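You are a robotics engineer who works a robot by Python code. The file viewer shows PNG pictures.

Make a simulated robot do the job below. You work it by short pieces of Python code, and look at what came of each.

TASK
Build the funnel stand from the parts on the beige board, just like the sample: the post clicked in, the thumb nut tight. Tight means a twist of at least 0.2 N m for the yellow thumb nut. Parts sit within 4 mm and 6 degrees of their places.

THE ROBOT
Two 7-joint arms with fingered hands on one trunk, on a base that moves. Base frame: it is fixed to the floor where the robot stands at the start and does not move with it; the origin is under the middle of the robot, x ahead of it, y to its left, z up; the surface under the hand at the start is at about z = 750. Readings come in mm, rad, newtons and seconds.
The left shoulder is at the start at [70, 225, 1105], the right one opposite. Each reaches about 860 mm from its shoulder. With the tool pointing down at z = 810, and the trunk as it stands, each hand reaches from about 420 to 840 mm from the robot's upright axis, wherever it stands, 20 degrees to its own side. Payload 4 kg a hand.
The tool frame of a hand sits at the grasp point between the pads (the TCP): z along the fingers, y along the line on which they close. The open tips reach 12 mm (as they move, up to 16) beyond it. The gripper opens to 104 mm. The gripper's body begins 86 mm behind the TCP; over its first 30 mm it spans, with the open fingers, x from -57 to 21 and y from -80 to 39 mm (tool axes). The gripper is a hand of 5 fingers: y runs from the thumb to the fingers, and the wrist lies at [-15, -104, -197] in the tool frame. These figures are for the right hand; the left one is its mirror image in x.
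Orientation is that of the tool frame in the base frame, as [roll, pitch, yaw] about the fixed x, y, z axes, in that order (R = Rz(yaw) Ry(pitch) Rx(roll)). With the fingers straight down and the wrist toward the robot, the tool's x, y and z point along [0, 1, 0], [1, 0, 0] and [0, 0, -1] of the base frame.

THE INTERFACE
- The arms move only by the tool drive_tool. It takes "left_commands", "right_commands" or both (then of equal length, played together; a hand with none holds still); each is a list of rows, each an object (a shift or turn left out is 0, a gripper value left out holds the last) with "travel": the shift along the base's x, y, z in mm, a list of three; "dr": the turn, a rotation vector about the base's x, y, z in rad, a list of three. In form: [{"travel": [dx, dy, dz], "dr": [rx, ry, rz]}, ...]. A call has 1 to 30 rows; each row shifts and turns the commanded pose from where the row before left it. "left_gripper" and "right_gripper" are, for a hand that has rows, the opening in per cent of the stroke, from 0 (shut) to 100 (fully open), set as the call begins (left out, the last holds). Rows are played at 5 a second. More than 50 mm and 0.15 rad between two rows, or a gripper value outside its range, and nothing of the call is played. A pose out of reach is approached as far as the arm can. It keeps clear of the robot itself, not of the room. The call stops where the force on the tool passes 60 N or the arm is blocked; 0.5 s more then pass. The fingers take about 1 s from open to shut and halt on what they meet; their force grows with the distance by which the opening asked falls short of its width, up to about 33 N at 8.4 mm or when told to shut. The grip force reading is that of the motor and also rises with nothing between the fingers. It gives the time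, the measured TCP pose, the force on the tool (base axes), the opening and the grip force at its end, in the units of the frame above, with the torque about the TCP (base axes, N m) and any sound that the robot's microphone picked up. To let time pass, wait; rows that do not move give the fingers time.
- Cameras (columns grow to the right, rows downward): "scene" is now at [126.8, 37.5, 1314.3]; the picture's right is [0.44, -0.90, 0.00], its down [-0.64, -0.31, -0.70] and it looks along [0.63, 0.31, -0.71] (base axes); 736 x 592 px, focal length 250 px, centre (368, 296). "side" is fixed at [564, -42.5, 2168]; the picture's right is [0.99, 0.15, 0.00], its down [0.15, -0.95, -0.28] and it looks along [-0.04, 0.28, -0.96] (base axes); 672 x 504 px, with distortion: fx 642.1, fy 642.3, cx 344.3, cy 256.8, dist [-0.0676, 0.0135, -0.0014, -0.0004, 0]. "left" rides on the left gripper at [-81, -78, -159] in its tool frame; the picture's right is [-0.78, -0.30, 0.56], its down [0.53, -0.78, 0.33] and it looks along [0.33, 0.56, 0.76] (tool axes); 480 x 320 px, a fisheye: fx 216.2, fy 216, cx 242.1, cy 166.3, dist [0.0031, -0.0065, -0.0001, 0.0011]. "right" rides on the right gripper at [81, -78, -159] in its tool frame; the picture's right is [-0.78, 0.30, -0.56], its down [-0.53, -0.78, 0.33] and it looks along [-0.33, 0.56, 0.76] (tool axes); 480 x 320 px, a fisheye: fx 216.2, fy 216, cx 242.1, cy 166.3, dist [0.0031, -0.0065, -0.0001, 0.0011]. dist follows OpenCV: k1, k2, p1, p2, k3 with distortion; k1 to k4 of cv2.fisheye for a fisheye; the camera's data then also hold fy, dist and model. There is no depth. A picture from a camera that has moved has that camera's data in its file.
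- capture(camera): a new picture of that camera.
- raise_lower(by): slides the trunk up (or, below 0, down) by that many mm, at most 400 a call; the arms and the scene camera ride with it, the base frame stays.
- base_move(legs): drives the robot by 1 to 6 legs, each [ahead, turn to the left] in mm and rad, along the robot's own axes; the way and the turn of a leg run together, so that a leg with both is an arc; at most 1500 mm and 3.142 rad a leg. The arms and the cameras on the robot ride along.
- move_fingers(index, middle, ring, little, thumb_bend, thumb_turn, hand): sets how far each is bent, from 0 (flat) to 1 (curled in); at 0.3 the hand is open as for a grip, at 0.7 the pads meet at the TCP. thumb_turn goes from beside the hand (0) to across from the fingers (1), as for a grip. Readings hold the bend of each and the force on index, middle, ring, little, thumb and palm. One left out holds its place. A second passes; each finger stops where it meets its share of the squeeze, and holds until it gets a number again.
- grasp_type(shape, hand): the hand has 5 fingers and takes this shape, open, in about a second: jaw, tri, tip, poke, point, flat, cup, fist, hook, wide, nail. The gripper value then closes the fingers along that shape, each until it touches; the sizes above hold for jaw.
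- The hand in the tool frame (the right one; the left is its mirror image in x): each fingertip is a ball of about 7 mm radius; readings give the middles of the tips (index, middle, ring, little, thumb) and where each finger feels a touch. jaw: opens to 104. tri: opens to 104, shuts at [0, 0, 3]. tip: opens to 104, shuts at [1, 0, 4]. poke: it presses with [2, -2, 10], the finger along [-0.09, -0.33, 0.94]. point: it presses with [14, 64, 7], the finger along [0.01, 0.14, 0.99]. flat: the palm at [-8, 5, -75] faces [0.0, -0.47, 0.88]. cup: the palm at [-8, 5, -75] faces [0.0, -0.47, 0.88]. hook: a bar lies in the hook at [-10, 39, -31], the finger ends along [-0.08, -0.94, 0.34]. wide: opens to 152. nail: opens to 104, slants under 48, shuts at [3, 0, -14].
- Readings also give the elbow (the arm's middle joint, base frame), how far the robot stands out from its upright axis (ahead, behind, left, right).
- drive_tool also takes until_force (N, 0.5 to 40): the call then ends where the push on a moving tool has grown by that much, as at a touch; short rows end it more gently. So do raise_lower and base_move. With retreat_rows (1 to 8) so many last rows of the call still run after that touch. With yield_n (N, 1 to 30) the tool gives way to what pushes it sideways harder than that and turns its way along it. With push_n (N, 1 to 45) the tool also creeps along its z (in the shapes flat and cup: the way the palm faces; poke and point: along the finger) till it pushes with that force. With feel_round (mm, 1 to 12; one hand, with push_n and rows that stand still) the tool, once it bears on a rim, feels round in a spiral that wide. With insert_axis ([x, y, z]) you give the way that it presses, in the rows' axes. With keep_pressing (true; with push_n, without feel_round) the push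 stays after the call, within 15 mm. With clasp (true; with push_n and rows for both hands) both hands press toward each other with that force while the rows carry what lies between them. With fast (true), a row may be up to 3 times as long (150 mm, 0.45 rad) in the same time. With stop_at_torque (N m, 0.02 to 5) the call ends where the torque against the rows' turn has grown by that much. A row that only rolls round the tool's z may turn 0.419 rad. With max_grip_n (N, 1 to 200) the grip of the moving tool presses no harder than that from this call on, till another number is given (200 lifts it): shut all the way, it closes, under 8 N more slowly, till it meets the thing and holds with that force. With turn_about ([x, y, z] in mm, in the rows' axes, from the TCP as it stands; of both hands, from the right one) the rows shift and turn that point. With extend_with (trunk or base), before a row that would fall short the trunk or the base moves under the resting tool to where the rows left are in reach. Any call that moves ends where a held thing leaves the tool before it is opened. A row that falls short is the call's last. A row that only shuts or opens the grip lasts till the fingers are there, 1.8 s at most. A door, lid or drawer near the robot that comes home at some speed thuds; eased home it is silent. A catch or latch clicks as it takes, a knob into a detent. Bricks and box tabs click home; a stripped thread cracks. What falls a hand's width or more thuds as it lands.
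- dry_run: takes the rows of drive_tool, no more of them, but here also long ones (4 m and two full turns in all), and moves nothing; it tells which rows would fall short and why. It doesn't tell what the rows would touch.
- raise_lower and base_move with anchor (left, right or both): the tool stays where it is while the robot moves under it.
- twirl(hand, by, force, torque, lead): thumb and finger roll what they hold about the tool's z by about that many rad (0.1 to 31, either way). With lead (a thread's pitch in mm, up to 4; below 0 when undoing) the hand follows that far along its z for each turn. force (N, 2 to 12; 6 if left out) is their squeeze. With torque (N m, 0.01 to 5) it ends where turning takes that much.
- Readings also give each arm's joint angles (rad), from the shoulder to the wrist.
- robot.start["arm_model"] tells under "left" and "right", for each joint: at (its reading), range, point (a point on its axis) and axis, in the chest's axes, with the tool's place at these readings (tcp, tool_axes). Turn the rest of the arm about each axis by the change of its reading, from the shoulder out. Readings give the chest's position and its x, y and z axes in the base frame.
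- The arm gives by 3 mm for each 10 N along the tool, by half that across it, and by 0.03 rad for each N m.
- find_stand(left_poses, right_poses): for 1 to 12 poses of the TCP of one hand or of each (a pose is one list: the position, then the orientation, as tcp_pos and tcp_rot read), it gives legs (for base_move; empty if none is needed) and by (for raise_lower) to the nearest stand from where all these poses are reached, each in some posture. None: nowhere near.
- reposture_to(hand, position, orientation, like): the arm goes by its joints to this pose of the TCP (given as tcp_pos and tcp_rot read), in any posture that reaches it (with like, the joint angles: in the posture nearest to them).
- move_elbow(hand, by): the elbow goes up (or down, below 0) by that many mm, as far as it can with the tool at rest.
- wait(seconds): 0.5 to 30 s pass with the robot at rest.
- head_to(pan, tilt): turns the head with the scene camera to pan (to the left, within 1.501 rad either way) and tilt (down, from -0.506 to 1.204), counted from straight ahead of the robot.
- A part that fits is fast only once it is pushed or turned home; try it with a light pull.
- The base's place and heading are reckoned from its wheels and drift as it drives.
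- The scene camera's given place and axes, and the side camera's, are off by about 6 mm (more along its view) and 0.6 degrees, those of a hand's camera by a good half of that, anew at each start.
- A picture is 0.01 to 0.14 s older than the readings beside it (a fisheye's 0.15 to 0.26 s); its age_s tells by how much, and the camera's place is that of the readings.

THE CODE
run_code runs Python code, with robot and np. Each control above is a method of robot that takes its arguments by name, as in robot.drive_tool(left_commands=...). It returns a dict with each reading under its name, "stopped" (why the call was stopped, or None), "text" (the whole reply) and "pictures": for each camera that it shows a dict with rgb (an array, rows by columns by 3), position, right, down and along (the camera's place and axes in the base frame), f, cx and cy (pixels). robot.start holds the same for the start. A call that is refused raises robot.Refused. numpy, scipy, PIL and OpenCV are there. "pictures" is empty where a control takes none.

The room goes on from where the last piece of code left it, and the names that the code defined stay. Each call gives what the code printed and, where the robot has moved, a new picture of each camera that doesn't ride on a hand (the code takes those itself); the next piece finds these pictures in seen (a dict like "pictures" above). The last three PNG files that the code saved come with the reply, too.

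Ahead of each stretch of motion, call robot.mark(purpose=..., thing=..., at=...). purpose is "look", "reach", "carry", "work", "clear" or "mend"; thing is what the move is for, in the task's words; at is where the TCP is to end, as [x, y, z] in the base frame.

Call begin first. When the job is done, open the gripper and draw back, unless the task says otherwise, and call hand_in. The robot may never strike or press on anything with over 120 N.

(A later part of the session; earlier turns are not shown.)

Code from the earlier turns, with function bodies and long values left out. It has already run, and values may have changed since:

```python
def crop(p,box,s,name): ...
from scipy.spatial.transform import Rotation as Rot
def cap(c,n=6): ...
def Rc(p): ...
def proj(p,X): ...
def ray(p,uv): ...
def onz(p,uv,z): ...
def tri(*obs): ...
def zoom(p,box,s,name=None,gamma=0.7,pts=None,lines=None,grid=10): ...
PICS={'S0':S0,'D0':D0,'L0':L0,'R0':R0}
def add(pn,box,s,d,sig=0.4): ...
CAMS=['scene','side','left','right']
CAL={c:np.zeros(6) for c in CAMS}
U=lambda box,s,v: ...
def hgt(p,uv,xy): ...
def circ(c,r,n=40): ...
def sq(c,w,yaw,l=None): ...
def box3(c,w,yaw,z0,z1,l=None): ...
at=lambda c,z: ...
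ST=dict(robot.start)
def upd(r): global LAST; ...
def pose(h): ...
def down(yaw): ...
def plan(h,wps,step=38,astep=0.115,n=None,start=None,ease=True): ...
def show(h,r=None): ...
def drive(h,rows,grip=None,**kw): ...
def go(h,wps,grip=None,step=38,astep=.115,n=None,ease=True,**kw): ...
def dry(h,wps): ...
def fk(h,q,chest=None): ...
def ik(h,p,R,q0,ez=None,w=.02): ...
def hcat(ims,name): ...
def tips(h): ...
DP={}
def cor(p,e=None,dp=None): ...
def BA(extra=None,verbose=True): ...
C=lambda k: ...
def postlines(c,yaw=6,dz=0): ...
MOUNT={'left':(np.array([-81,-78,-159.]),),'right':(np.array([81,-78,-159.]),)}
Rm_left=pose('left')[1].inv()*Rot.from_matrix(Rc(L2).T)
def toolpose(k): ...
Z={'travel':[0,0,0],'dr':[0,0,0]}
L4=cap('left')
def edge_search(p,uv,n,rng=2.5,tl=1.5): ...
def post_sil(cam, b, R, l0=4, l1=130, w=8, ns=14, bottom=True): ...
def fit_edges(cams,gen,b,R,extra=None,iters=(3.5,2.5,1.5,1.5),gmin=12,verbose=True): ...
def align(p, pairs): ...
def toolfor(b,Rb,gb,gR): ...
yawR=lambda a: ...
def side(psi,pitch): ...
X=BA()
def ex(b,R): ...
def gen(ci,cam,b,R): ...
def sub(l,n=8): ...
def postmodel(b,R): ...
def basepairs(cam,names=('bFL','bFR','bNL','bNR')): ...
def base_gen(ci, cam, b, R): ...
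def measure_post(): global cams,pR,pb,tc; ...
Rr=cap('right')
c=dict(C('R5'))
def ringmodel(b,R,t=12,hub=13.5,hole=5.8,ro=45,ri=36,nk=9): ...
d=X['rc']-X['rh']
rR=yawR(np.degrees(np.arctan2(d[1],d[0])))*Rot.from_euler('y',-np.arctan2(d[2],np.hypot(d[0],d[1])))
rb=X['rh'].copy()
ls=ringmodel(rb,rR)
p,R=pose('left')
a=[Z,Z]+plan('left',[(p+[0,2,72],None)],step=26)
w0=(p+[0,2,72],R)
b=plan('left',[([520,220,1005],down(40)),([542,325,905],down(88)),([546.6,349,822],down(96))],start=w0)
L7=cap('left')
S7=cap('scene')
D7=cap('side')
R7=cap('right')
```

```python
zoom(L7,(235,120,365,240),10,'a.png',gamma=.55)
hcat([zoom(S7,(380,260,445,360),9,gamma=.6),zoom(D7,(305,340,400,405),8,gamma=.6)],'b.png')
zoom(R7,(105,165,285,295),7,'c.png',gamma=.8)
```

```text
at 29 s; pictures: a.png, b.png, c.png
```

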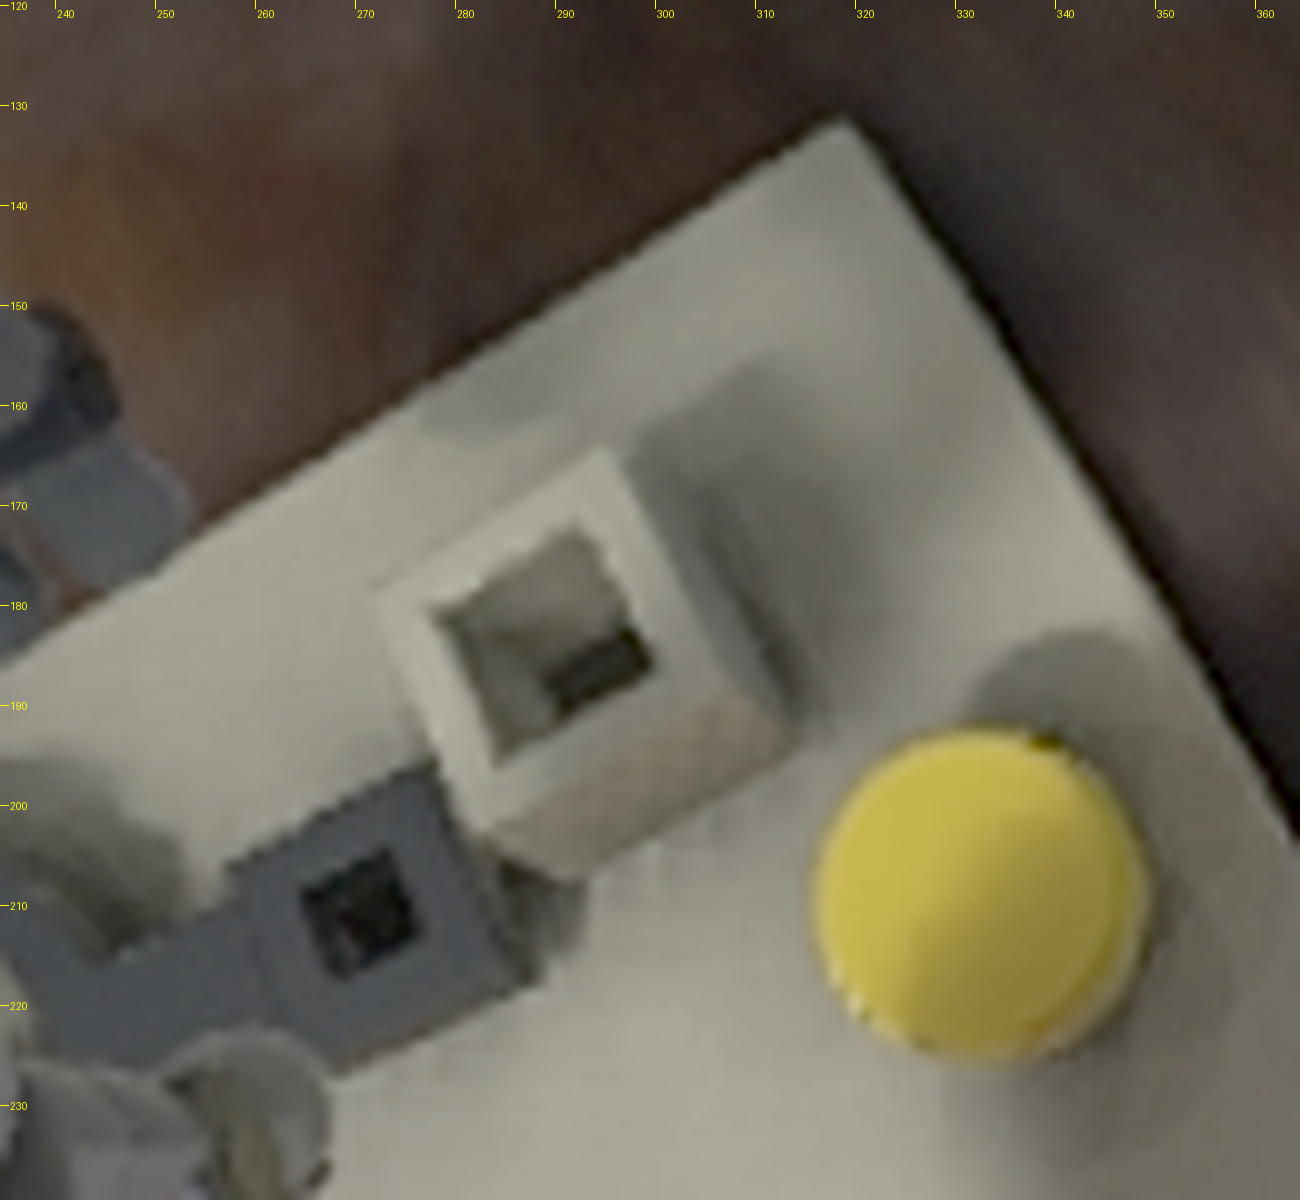

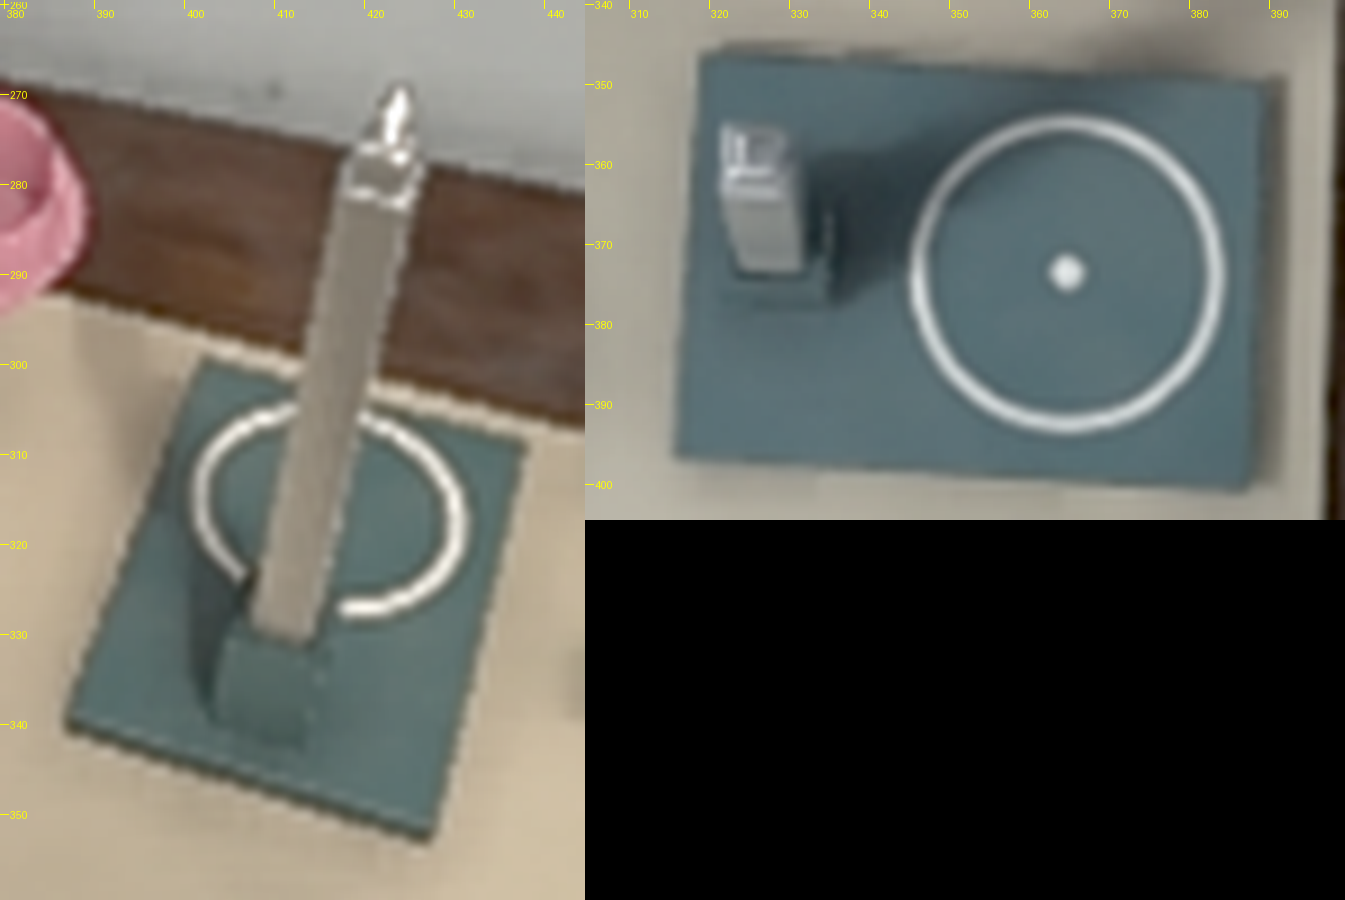

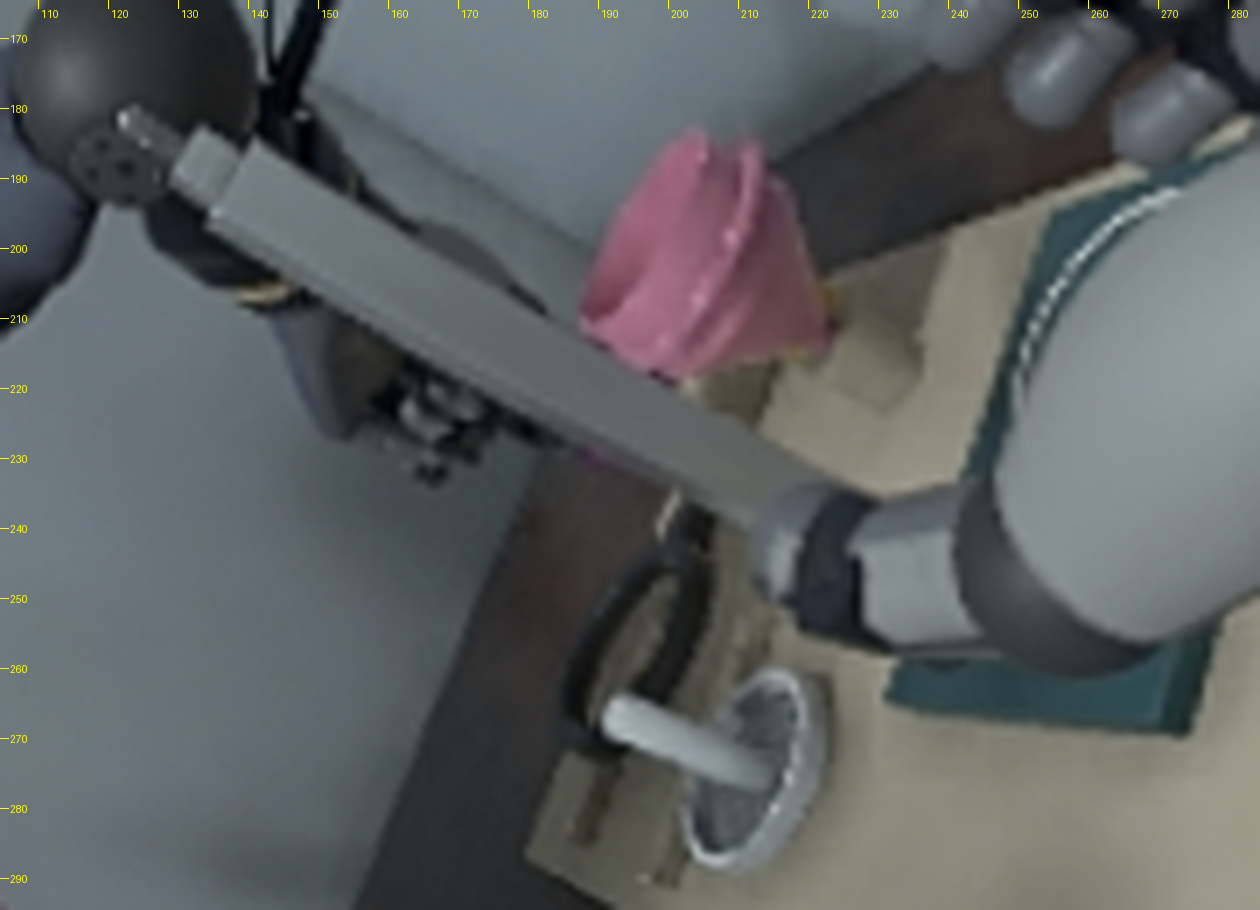

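```python
PICS.update(L7=L7,R7=R7,S7=S7,D7=D7,L4=L4)
for k in ('L3',): PICS.pop(k,None)
add('L7',(235,120),10,dict(BFL=(845,116),rh=(361,913),nut=(968,886),hold=(540,641)),sig=.5)
add('L4',(195,150),9,dict(hold=(1092,675),rh=(1213,806),nut=(1222,479)),sig=.5)
add('S0',(310,190),9,dict(hold=(251,870)),sig=.5)
add('D0',(355,205),9,dict(hold=(654-450,510)),sig=.5)
add('R0',(10,20),8,dict(hold=(1177-945,505)),sig=.5)
add('S7',(380,260),9,dict(stud2=(401,92),b2FL=(206,354),b2FR=(528,440),b2NR=(434,832),b2NL=(66,718)))
add('D7',(305,340),8,dict(b2NL=(701-585,51),b2FL=(1268-585,82),b2FR=(1254-585,489),b2NR=(674-585,457)))
add('R7',(105,165),7,dict(stud2=(128,115),sv=(612,714),BNL=(524,856),b2FL=(1053,212)),sig=.5)
add('S7',(290,220),8,dict(sv=(564,875),fun=(668,465)),sig=.7)
X=BA(verbose=False)
for k in ('rh','rc','nut','hold','BFL','stud2','b2FL','b2FR','b2NL','b2NR','fun','sv'): print(k,X[k])
print(CAL['left'][:3],np.degrees(CAL['left'][3:]),DP['L7'][:3],np.degrees(DP['L7'][3:]))
p,R=toolpose('L7');print('tool',p,np.degrees(R.as_euler('xyz')),'hub in tool',R.inv().apply(X['rh']-p))
def ring_sil(cam,b,R,t=10,ro=45,ri=36,hub=12.5,parts=('ring','hub','neck')):
    o=R.inv().apply(cam['position']-b);out=[]
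    if 'ring' in parts:
        for a in np.radians(np.arange(-150,151,12)):
            n=np.array([np.cos(a),np.sin(a),0]);tt=np.array([-n[1],n[0],0]);c=np.array([80,0,0])
            fo=(o-c-n*ro)@n>0; fi=(o-c-n*ri)@n<0; up=o[2]>0
            out.append((c+n*ro+[0,0,-t*(fo==up)],tt));out.append((c+n*ri+[0,0,-t*(fi==up)],tt))
    if 'hub' in parts:
        for n in ([0,1,0],[0,-1,0],[-1,0,0]):
            n=np.array(n,float);tt=np.array([-n[1],n[0],0]);fo=(o-n*hub)@n>0
            for s in(-6,0,6): out.append((n*hub+tt*s+[0,0,-t*(fo==(o[2]>0))],tt))
    return out
cs=[C('L2'),C('L1'),C('L4'),C('S0'),C('D0'),C('L0'),C('L5'),C('R0')]
rb,rR=X['rh'].copy(),yawR(-174.2)*Rot.from_euler('y',-5,degrees=True)
for t,ro,ri in((10,45,36),(8,45,36),(10,44,36),(10,45,37),(12,45,37)):
    print(t,ro,ri,end=' ');b_,R_=fit_edges(cs,lambda ci,cam,b,R:ring_sil(cam,b,R,t,ro,ri),rb,rR,lambda b,R:(b-X['rh'])/.7,iters=(2,1.5))
rb,rR=fit_edges(cs,lambda ci,cam,b,R:ring_sil(cam,b,R,10,45,36.5),rb,rR,lambda b,R:(b-X['rh'])/.7,iters=(2,1.5))
ls=ringmodel(rb,rR,t=10,hub=12.5,hole=5.3,ri=36.5)+box3(X['hold'],28,6,755,X['hold'][2])+[circ(X['nut'],15),circ(at(X['nut'],762),15)]
zoom(C('L7'),(185,150,365,290),7,'a.png',gamma=.55,lines=ls)
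zoom(C('R7'),(170,210,235,295),10,'b.png',gamma=.7,lines=ls)
```

```text
big L1 bNR [-0.08  0.86]
  kn L1 [1.16 0.02]
  kn L1 [0.97 0.13]
  kn L1 [-2.01  0.29]
  kn D1 [-0.54 -0.43]
  kn D1 [ 0.24 -0.83]
  kn L2 [-1.46 -1.37]
rh [546.49 347.47 770.69]
rc [469.09 340.02 773.78]
nut [609.66 321.83 777.41]
hold [579.96 360.45 786.22]
BFL [630.37 416.75 756.32]
stud2 [ 509.68  103.47 1000.01]
b2FL [634.34 170.93 767.96]
b2FR [645.41  62.89 766.08]
b2NL [480.71 156.4  766.49]
b2NR [490.89  48.36 766.35]
fun [586.62 247.09 858.85]
sv [447.49 216.16 814.42]
[-1.37  2.13 -1.93] [-0.67  0.15  0.06] [ 0.26 -0.33 -0.01] [ 0.03  0.02 -0.01]
tool [546.94 348.09 820.66] [-179.99    0.07 -173.98] hub in tool [ 0.57 -0.57 49.97]
10 45 36 fit [547.87 347.35 771.16] [  -3.39   -4.67 -174.37] n [54, 55, 57, 61, 50, 61, 23, 38] rms 0.44309197045492577 sd [0.11 0.22 0.41 0.72 0.54 0.28]
8 45 36 fit [547.75 347.2  771.04] [  -3.44   -4.34 -174.42] n [55, 55, 56, 61, 51, 61, 23, 38] rms 0.4798224735225479 sd [0.11 0.23 0.42 0.76 0.55 0.3 ]
10 44 36 fit [547.41 346.97 772.08] [  -4.26   -4.62 -174.17] n [55, 56, 55, 61, 52, 61, 23, 38] rms 0.5818979893845247 sd [0.12 0.23 0.49 0.78 0.62 0.31]
10 45 37 fit [547.72 347.63 770.94] [  -1.19   -4.71 -174.32] n [55, 57, 54, 61, 52, 60, 23, 39] rms 0.42146594551866423 sd [0.1  0.2  0.38 0.64 0.48 0.27]
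12 45 37 fit [547.88 347.74 771.46] [  -1.37   -4.92 -174.3 ] n [54, 57, 56, 61, 52, 61, 23, 38] rms 0.3954842338361581 sd [0.1  0.2  0.41 0.63 0.51 0.26]
fit [547.79 347.5  771.05] [  -2.22   -4.68 -174.35] n [55, 56, 56, 61, 52, 61, 23, 38] rms 0.42065901696245 sd [0.1  0.21 0.39 0.67 0.5  0.27]
at 29 s; pictures: a.png, b.png
```

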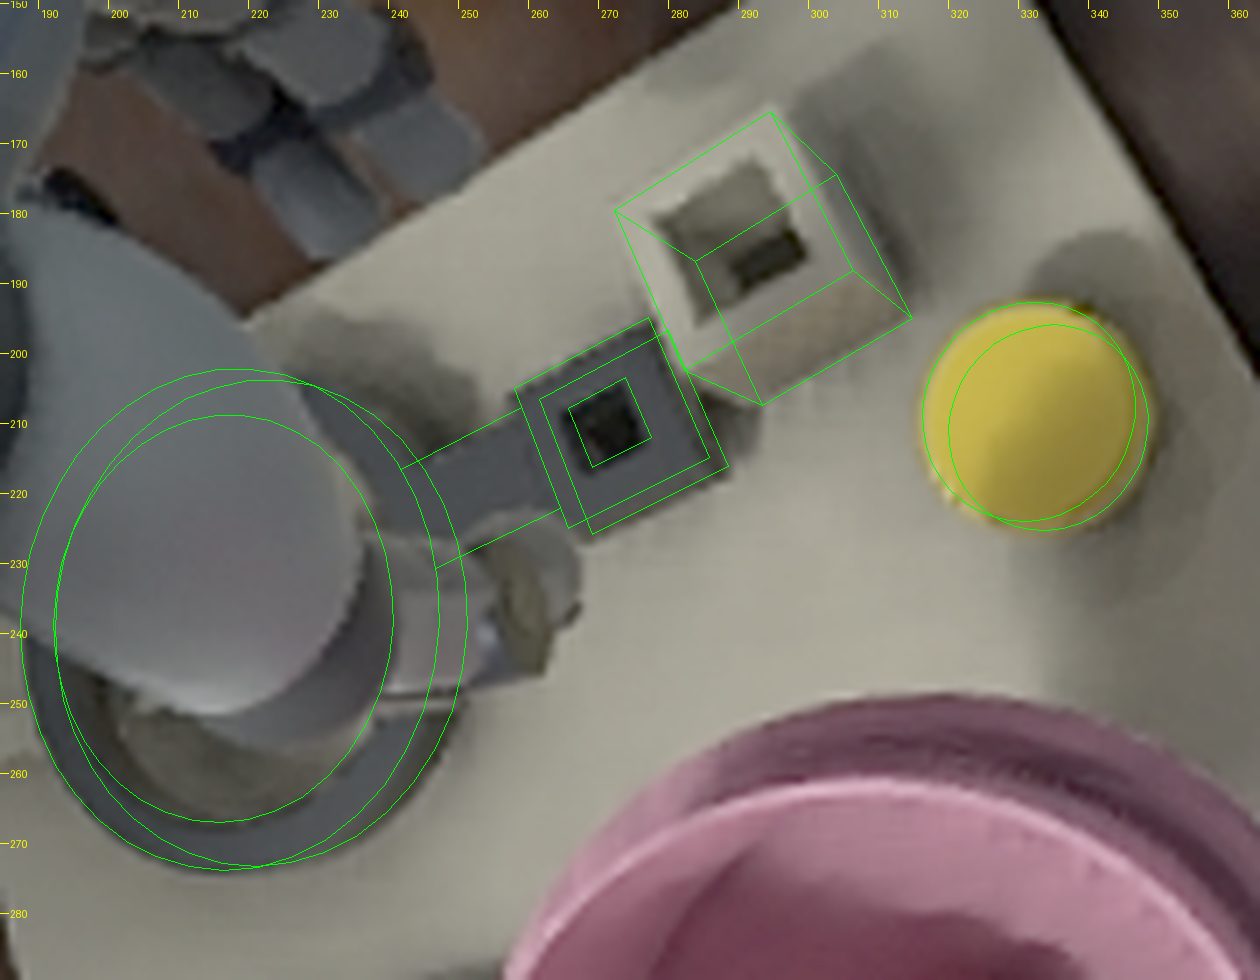

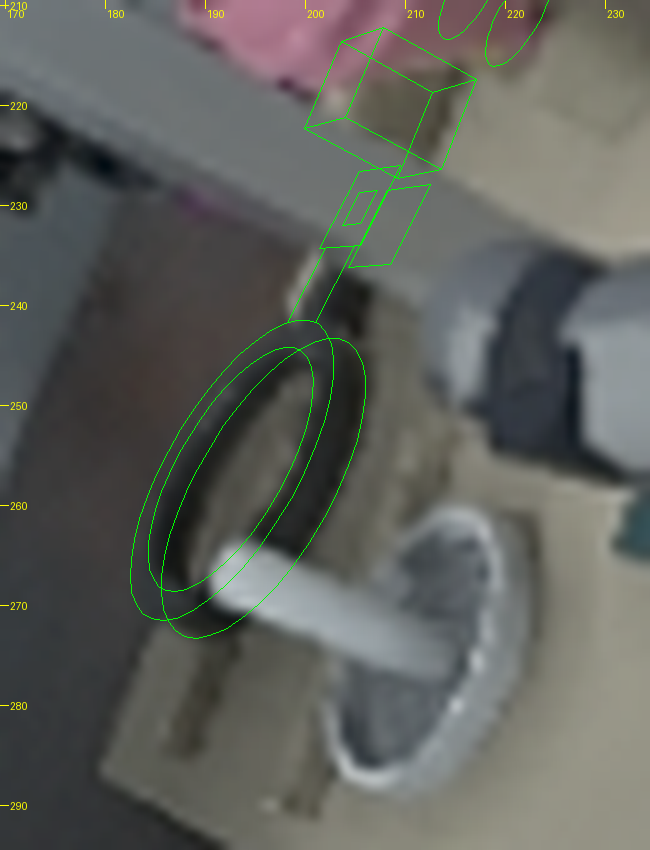

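```python
go('left',[([546.2,347.6,767.0],down(96))],step=9,until_force=4)
print(ST['left_fingertips'],ST['left_touch'],ST['left_joint angles'])
L8=cap('left')
zoom(cor(L8),(175,130,345,280),8,'a.png',gamma=.55,lines=ringmodel(rb-[.8,0,.5],rR,t=12,hub=12.5,hole=5.3,ri=37),pts=list(tips('left')))
```

```text
left t 31.7 pos [545.2 349.5 771.4] rpy [   0.03    0.   -264.29] F [-0.4, -0.2, 1.0] T [0.03, 0.01, 0.0] w 45.6 gf 0.1 ff [0.5, 0.4, 0.1, 0.0, 0.1, 0.1] elbow [331.2, 430.1, 1102.2] stopped stopped in row 8 (left hand): the force on the tool changed by as much as was asked; the commanded pose now lies on the row's line, as far along as the tool got
    left joints allow a turn about the tool's z of [1.92, -0.873]
    stopped in row 8 (left hand) the force on the tool changed by as much as was asked; the commanded pose now lies on the row's line, as far along as the tool got
[[-9.3, 30.3, 3.6], [8.6, 29.3, 4.3], [25.0, -7.6, -56.1], [37.4, -7.2, -62.0], [0.1, -31.1, 3.1]] [[-12.7, 30.4, 11.3], [12.6, 29.1, 11.2], None, None, None] [1.581, 0.721, -2.019, 1.524, 1.213, -1.655, 2.536]
at 32 s; pictures: scene, side, a.png
```

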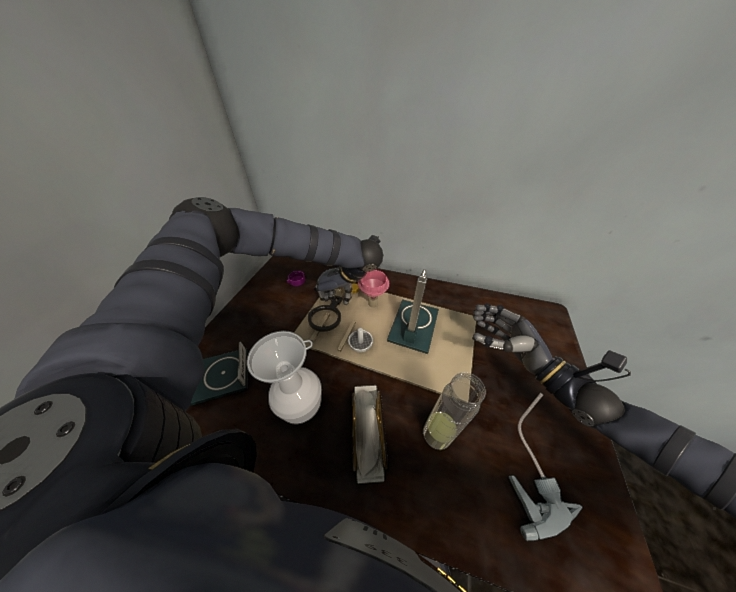

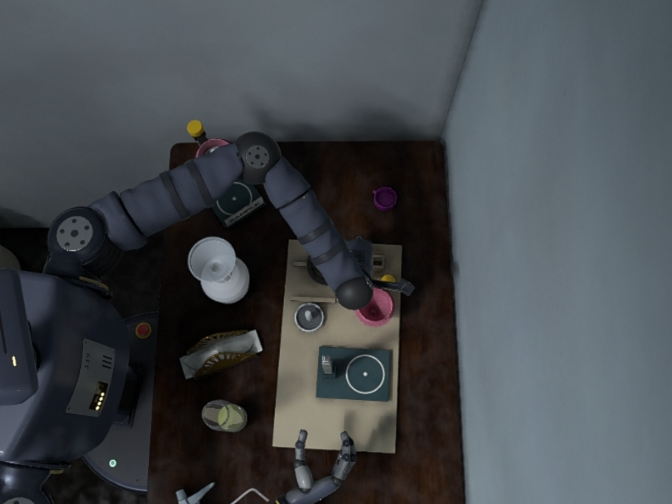

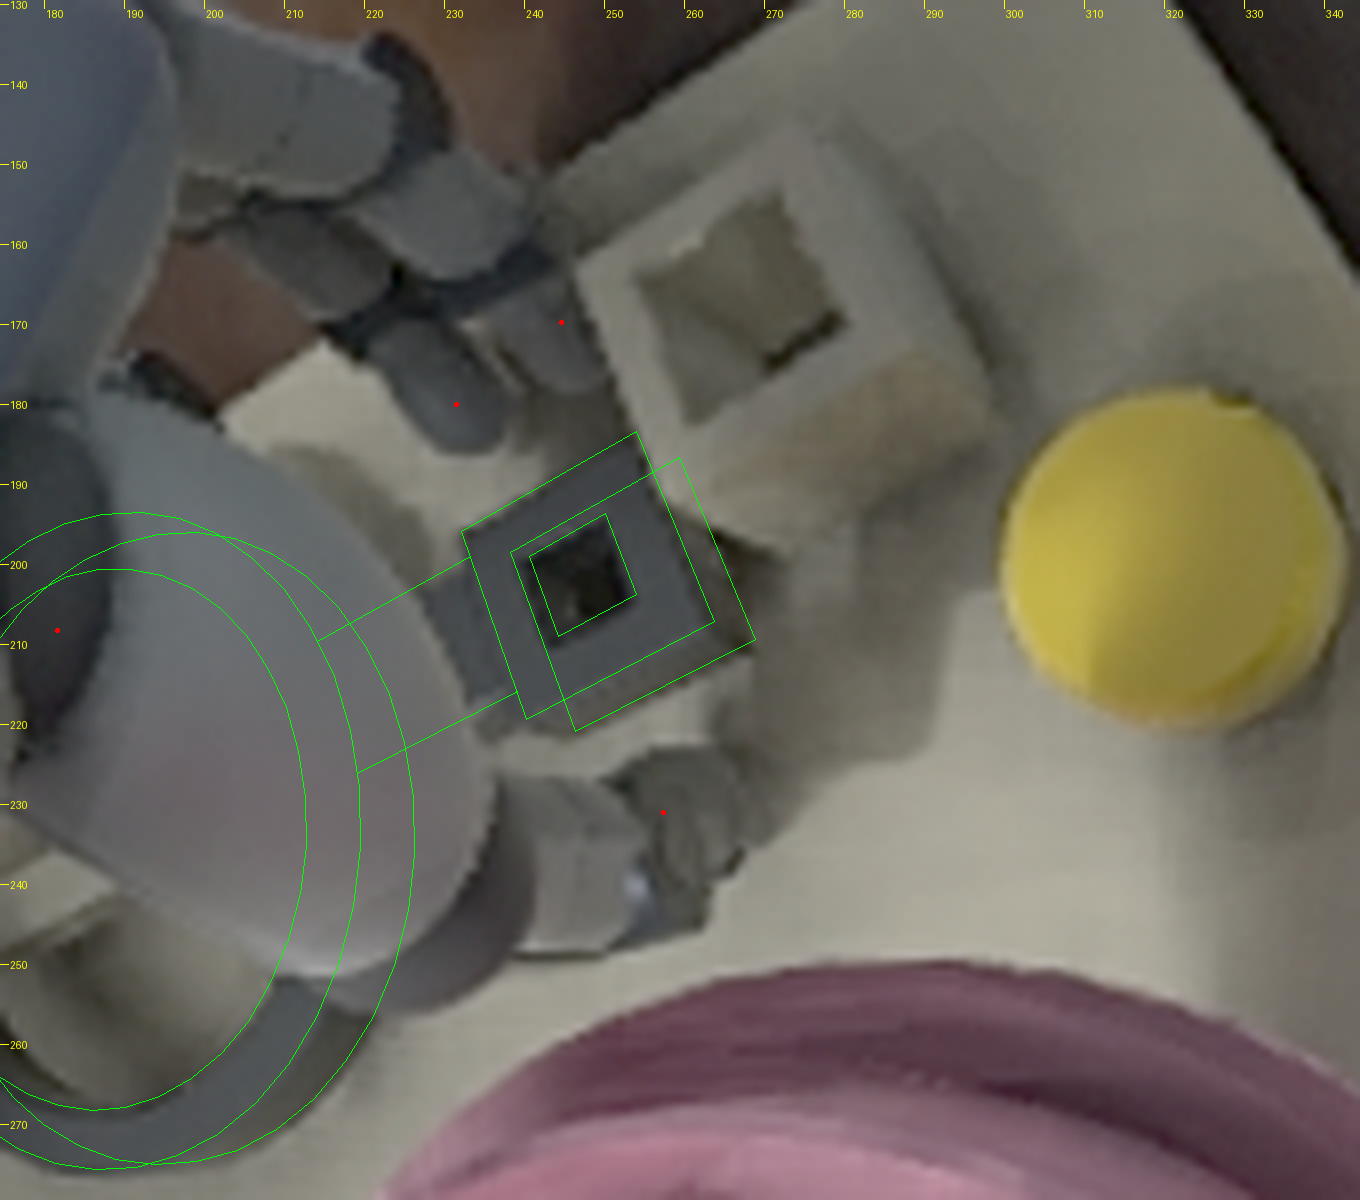

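```python
def toolcam(pic):
    q=dict(pic);q['position']=MOUNT['left'][0].copy();M=Rm_left.as_matrix().T;q['right'],q['down'],q['along']=M;return cor(q)
t8=toolcam(L8)
uv=U((175,130),8,(575,582))
for z in(-3,-2,0,1): print(z,onz(t8,uv,z))
print(fk('left',ST['left_joint angles'])[0], L8['position']-pose('left')[1].apply(MOUNT['left'][0]))
zoom(t8,(205,150,285,260),11,'a.png',gamma=.45,lines=[circ(t,7)@np.eye(3) for t in np.array(ST['left_fingertips'])[[0,1,4]]],pts=[t for t in ST['left_touch'] if t is not None])
```

```text
-3 [-1.2 -2.7 -3. ]
-2 [-0.7  -2.21 -2.  ]
0 [ 0.29 -1.22  0.  ]
1 [ 0.79 -0.73  1.  ]
[545.26 347.41 772.55] [546.96 347.47 772.75]
at 32 s; pictures: a.png
```

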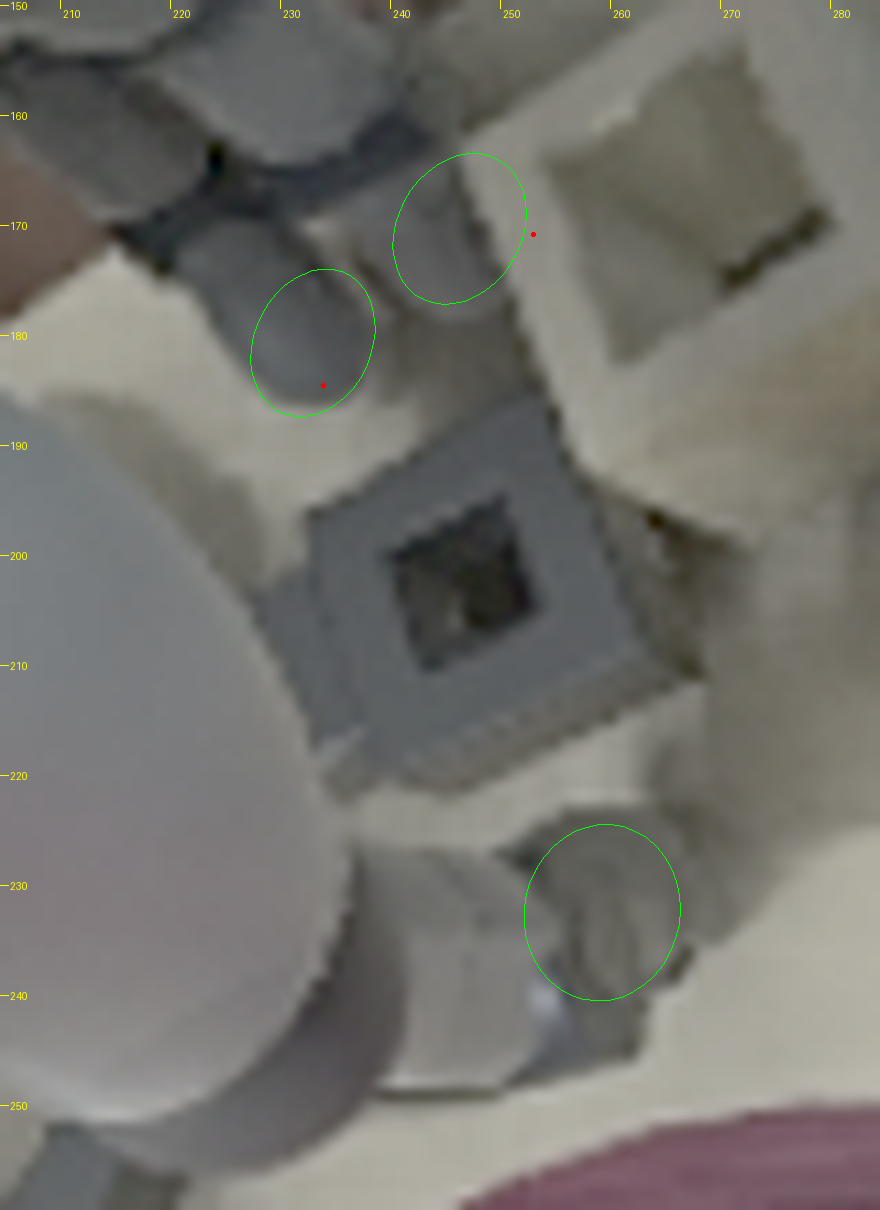

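```python
drive('left',[{'travel':[0,-0.8,0],'dr':[0,0,0]},Z,Z,Z,Z,Z],grip=0,max_grip_n=16)
print(ST['left_fingertips'],ST['left_touch'],ST.get('left_mean force'))
L9=cap('left');t9=toolcam(L9)
zoom(t9,(205,150,285,260),11,'a.png',gamma=.45,lines=[circ(t,7) for t in np.array(ST['left_fingertips'])[[0,1,4]]],pts=[t for t in ST['left_touch'] if t is not None])
```

```text
left t 34.1 pos [545.2 349.7 771.4] rpy [   0.15    0.   -264.29] F [-0.1, 0.0, 1.4] T [0.01, -0.01, -0.02] w 19.4 gf 16.1 ff [8.5, 7.0, 0.1, 0.1, 15.1, 0.0] elbow [331.2, 430.1, 1102.2] stopped None
    left joints allow a turn about the tool's z of [1.92, -0.873]
[[-10.1, 14.8, 3.8], [8.7, 16.6, 4.4], [24.8, -5.4, -63.2], [35.8, -6.1, -69.1], [-0.3, -19.4, 3.1]] [[-8.2, 10.6, 5.1], [9.4, 10.9, 3.3], None, None, [-0.3, -14.9, 2.9]] [0.18, 0.18, 0.9]
at 34 s; pictures: scene, side, a.png
```

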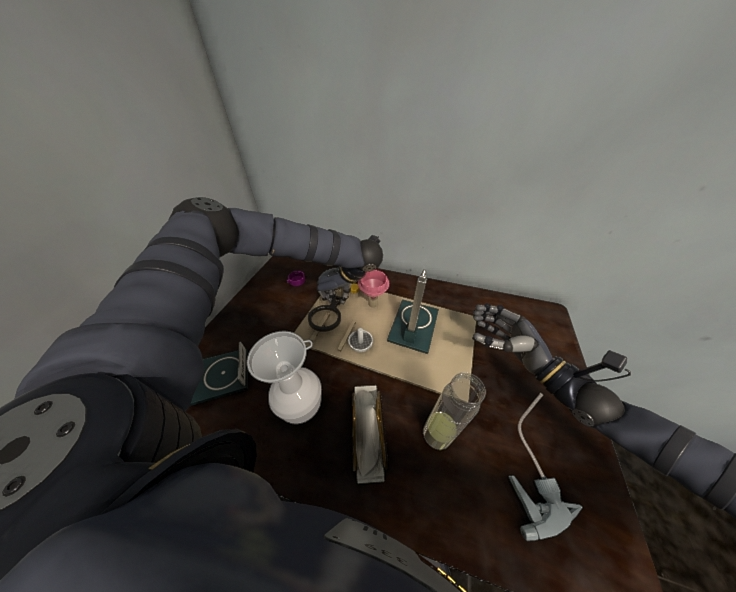

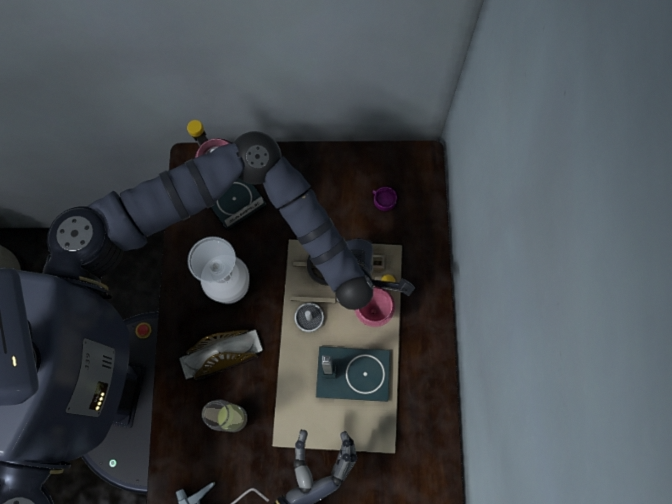

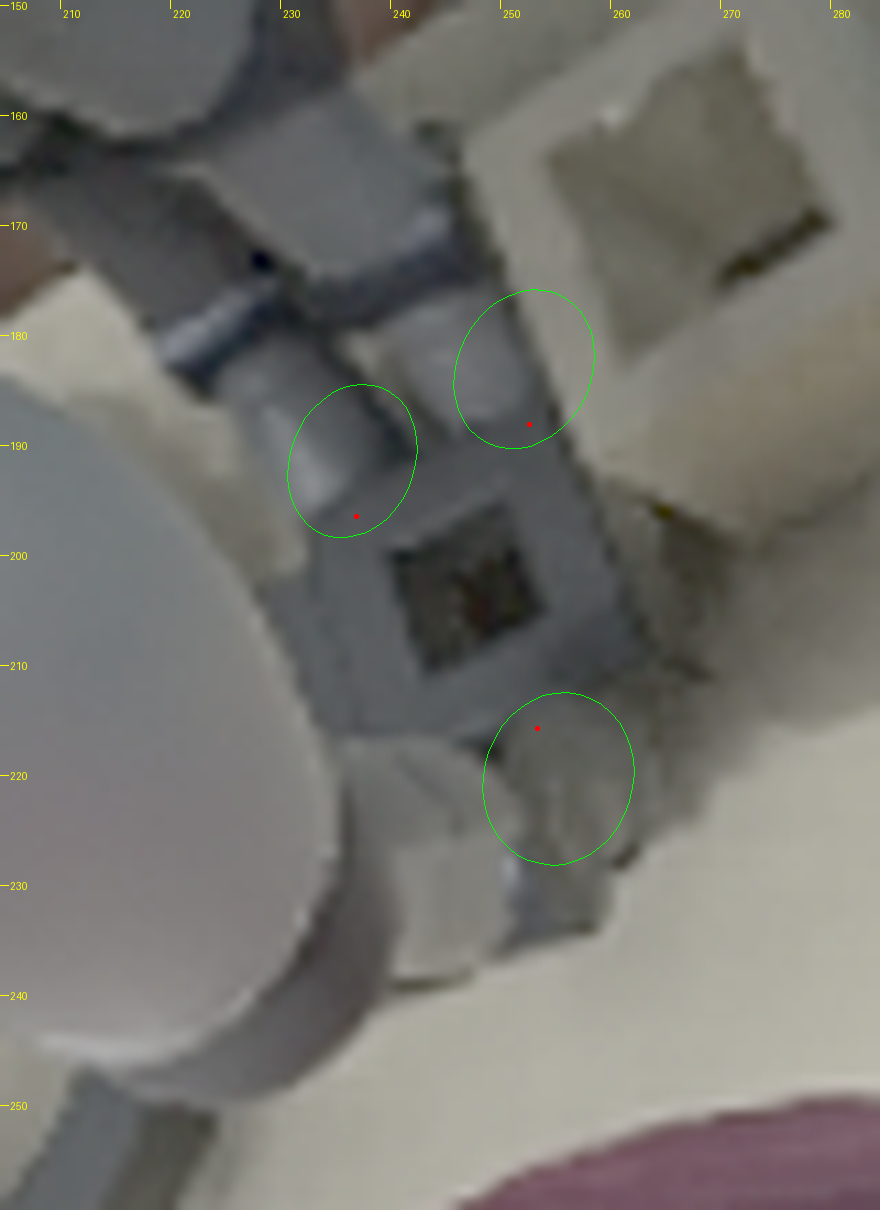

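```python
robot.mark(purpose='carry',thing='ring arm',at=[510,104,990])
p,R=pose('left')
go('left',[(p+[-3,-1,65],None)],step=16)
print(ST['left_fingertips'],ST['left_touch'])
L10=cap('left');S10=cap('scene');R10=cap('right');D10=cap('side');t10=toolcam(L10)
X=BA(extra=lambda X:[(X['BFL'][2]-760.5)/.4,(X['rh'][2]-774.3)/.5],verbose=False)
for k in ('rh','rc','nut','hold','BFL','stud2','b2FL','b2FR','b2NL','b2NR','fun','sv'): print(k,X[k])
for c in CAMS: print(c,CAL[c][:3],np.degrees(CAL[c][3:]))
p,R=pose('left')
rb=p+R.apply([-.7,-2.1,-2]);rR=yawR(-174.3)*Rot.from_euler('y',-4.5,degrees=True)
ls=ringmodel(rb,rR,t=12,hub=12.8,hole=5.5,ri=37)
zoom(cor(L10),(150,150,300,300),8,'a.png',gamma=.55,lines=ls)
hcat([zoom(cor(S10),(290,250,360,320),10,gamma=.55,lines=ls),zoom(cor(R10),(140,200,210,280),10,gamma=.7,lines=ls)],'b.png')
```

```text
left t 35.8 pos [543.3 345.9 837.5] rpy [   0.15    0.11 -264.29] F [0.3, 0.2, 0.3] T [0.02, -0.04, 0.04] w 19.5 gf 16.5 ff [7.9, 6.5, 0.1, 0.1, 14.4, 0.0] elbow [320.3, 438.9, 1126.5] stopped None
    left joints allow a turn about the tool's z of [5.061, -0.698]
[[-10.1, 14.8, 3.8], [8.7, 16.6, 4.4], [25.6, -5.7, -64.5], [37.3, -4.9, -71.4], [-0.3, -19.4, 3.1]] [[-9.6, 11.3, 4.4], [8.9, 11.3, 3.4], None, None, [-0.2, -14.7, 3.6]]
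  big L1 bNR [-0.09  0.86]
  kn L1 [1.97 0.31]
  kn L1 [1.79 0.39]
  kn L1 [-1.12  0.16]
  kn D1 [-0.44 -0.34]
  kn D1 [ 0.19 -0.73]
  kn L2 [-0.61 -1.16]
rh [546.56 346.97 774.13]
rc [469.48 339.8  776.41]
nut [609.33 321.54 780.64]
hold [579.86 359.97 789.21]
BFL [629.87 415.52 760.32]
stud2 [ 509.84  103.89 1001.49]
b2FL [634.13 171.3  770.09]
b2FR [644.92  63.61 768.74]
b2NL [480.87 156.85 768.97]
b2NR [490.98  49.19 768.76]
fun [586.48 247.18 861.11]
sv [447.85 216.43 816.64]
scene [-1.99  1.55  0.41] [-0.59  0.13 -0.01]
side [ 0.72 -0.53  7.77] [0.06 0.16 0.27]
left [-2.16  2.18 -2.58] [-0.59  0.14  0.05]
right [ 1.66  1.32 -4.4 ] [-0.2  -0.17  0.1 ]
at 36 s; pictures: scene, side, a.png, b.png
```

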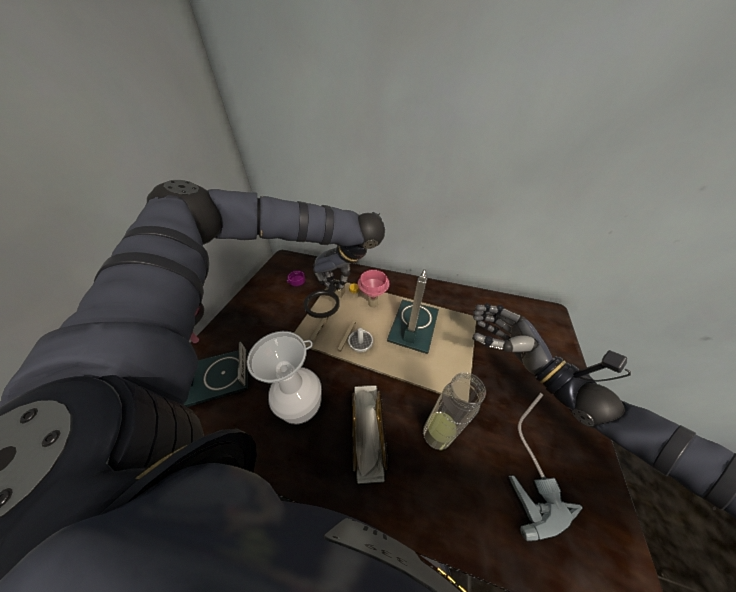

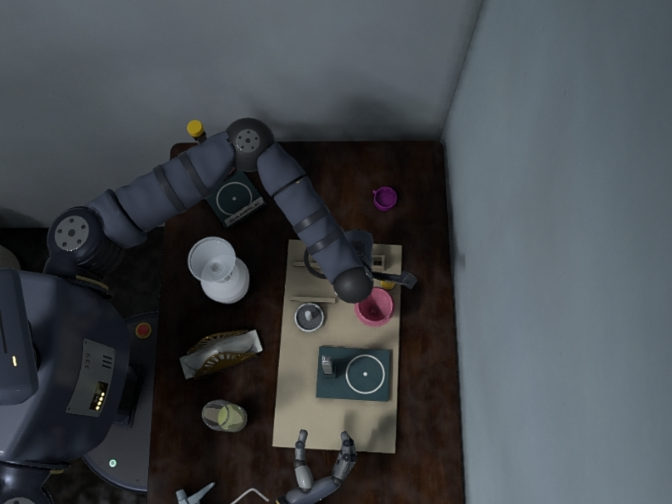

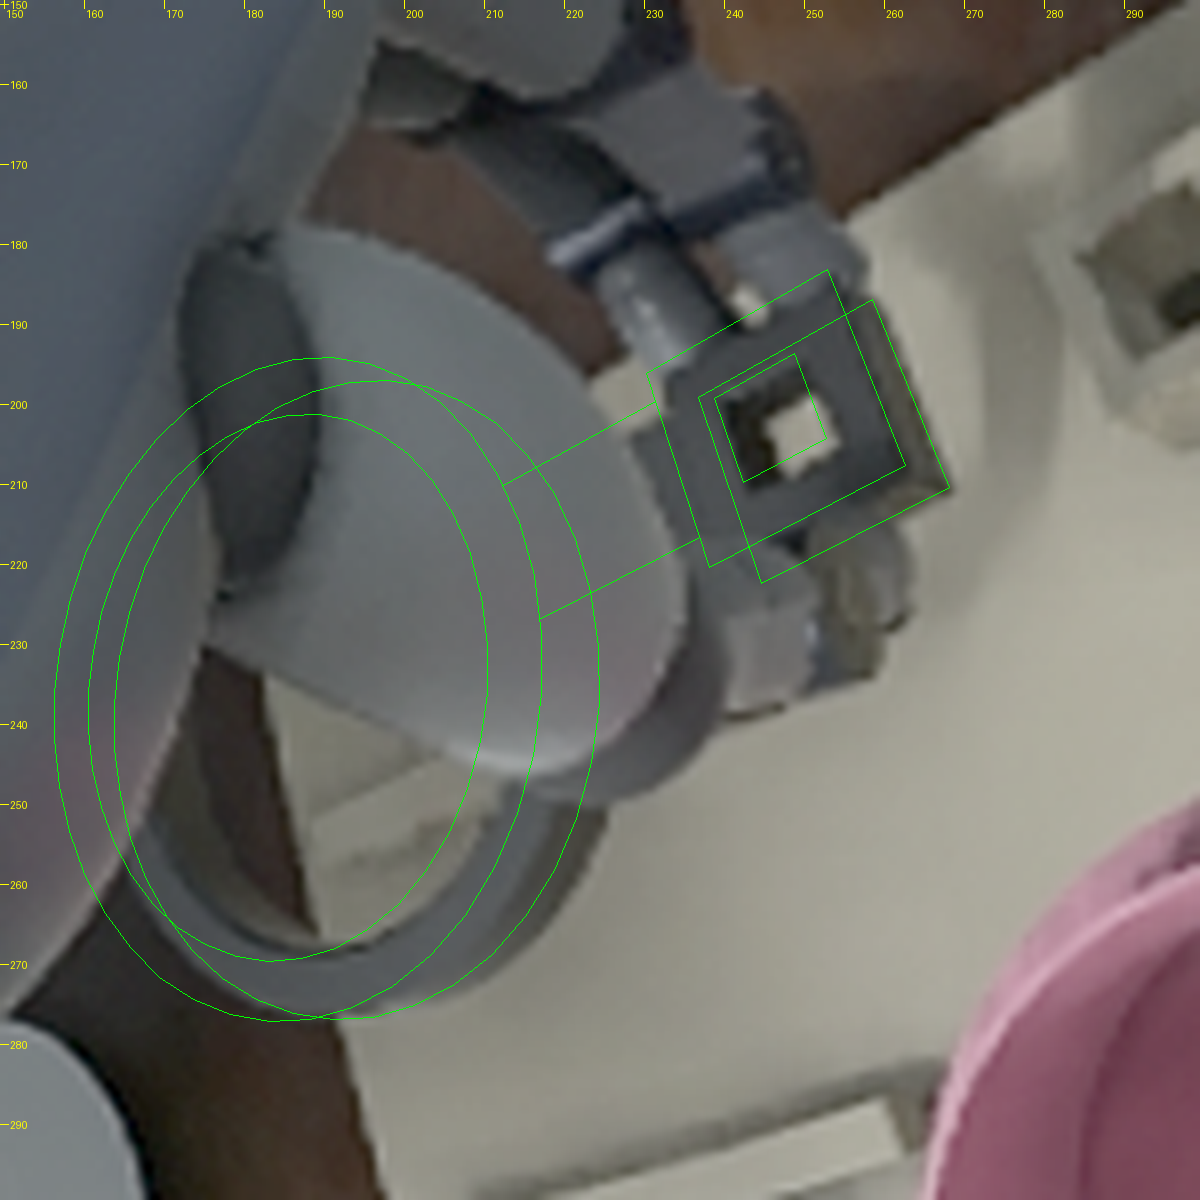

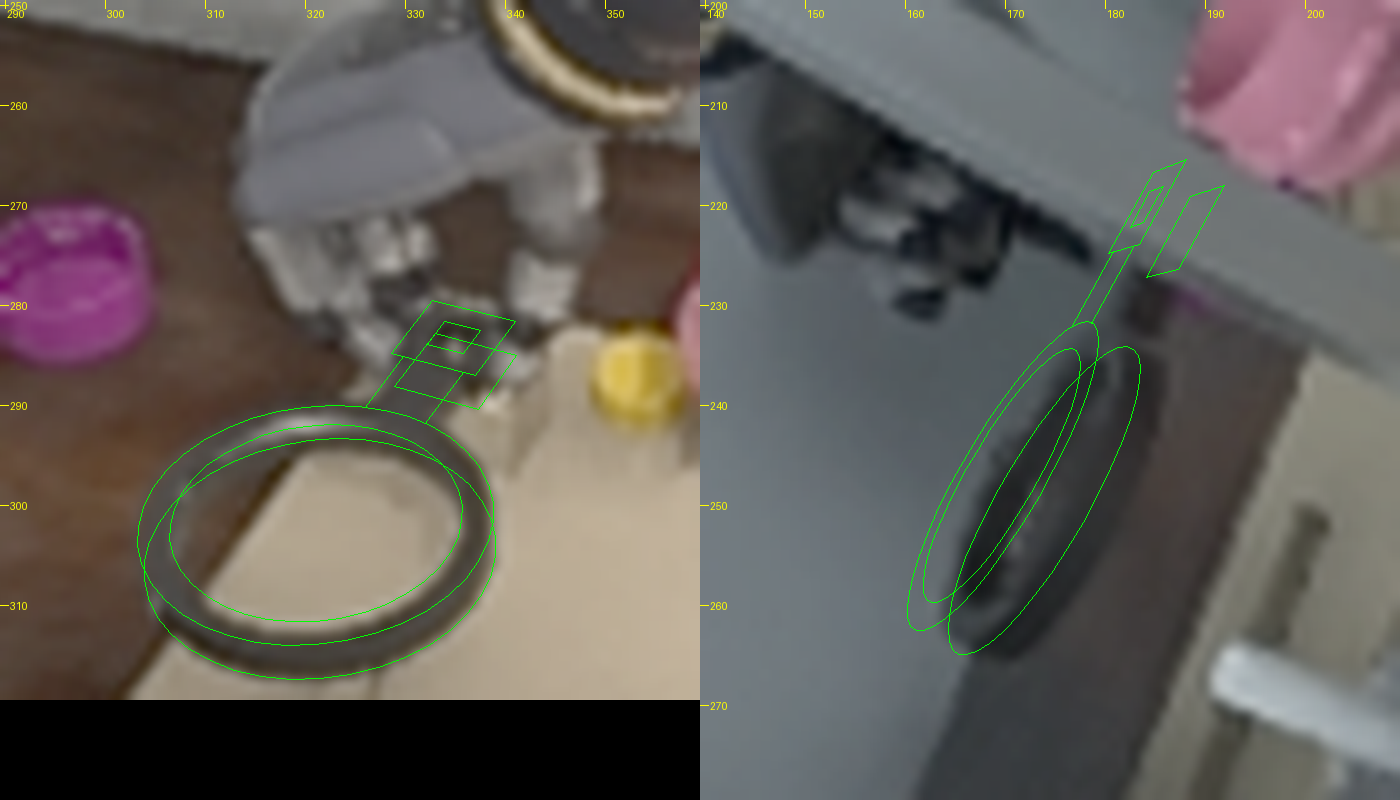

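```python
def reuse(old,new):
    c=dict(C(old));c['rgb']=new['rgb'];c.pop('_f',None);return c
cams=[cor(L10),reuse('S7',S10),reuse('R7',R10)]
def vis_ring(ci,cam,b,R):
    out=ring_sil(cam,b,R,12,45,37,12.8,parts=('ring',))
    if ci==0: out=[o for o in out if o[0][1]>22 and o[0][0]<100 and proj(cam,b+R.apply(o[0]))[0,1]>252]+[(np.array(P,float),np.array(t,float)) for P,t in [([5.5,-2,0],[0,1,0]),([5.5,2,0],[0,1,0]),([-5.5,-2,0],[0,1,0]),([-5.5,2,0],[0,1,0]),([2,5.5,0],[1,0,0]),([-2,5.5,0],[1,0,0]),([2,-5.5,0],[1,0,0]),([-2,-5.5,0],[1,0,0])]]
    return out
p,R=pose('left')
b1,R1=fit_edges(cams,vis_ring,rb-[0,0,2],yawR(-174.3)*Rot.from_euler('y',-2.5,degrees=True),None,iters=(2.5,2,1.5),gmin=6)
print('in tool',R.inv().apply(b1-p))
ls=ringmodel(b1,R1,t=12,hub=12.8,hole=5.5,ri=37)
zoom(cams[0],(150,150,300,300),8,'a.png',gamma=.55,lines=ls)
hcat([zoom(cams[1],(290,250,360,320),10,gamma=.55,lines=ls),zoom(cams[2],(140,200,210,280),10,gamma=.7,lines=ls)],'b.png')
for k in DP: print(k,DP[k][:3],np.degrees(DP[k][3:]))
```

```text
fit [547.16 344.41 835.28] [   1.5    -2.17 -175.3 ] n [18, 49, 49] rms 0.5097261500287961 sd [0.26 0.38 0.59 0.69 0.71 0.51]
in tool [-3.68 -1.86  2.24]
S0 [-0.04  0.03  0.03] [-0.01  0.01  0.02]
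L0 [-0.05 -0.17  0.32] [ 0.05 -0.03  0.06]
R0 [ 0.45  0.33 -0.1 ] [-0.05  0.03 -0.01]
L1 [ 1.02  1.15 -0.56] [-0.02  0.35 -0.26]
L2 [-0.62 -0.49 -0.16] [-0.02 -0.02  0.  ]
L3 [0. 0. 0.] [ 0.  0. -0.]
L4 [-0.02  0.39 -0.11] [-0.06  0.    0.02]
L5 [-0.42  0.09  0.33] [-0.01 -0.05  0.02]
R5 [-0.39 -0.16  0.01] [ 0.02 -0.06  0.03]
S5 [ 0.09 -0.14  0.01] [ 0.03  0.02 -0.02]
L7 [-0.03 -0.4  -0.02] [ 0.03 -0.   -0.01]
R7 [ 0.06 -0.06  0.02] [ 0.01  0.   -0.  ]
S7 [-0.09  0.14 -0.04] [-0.04 -0.03 -0.  ]
at 36 s; pictures: a.png, b.png
```

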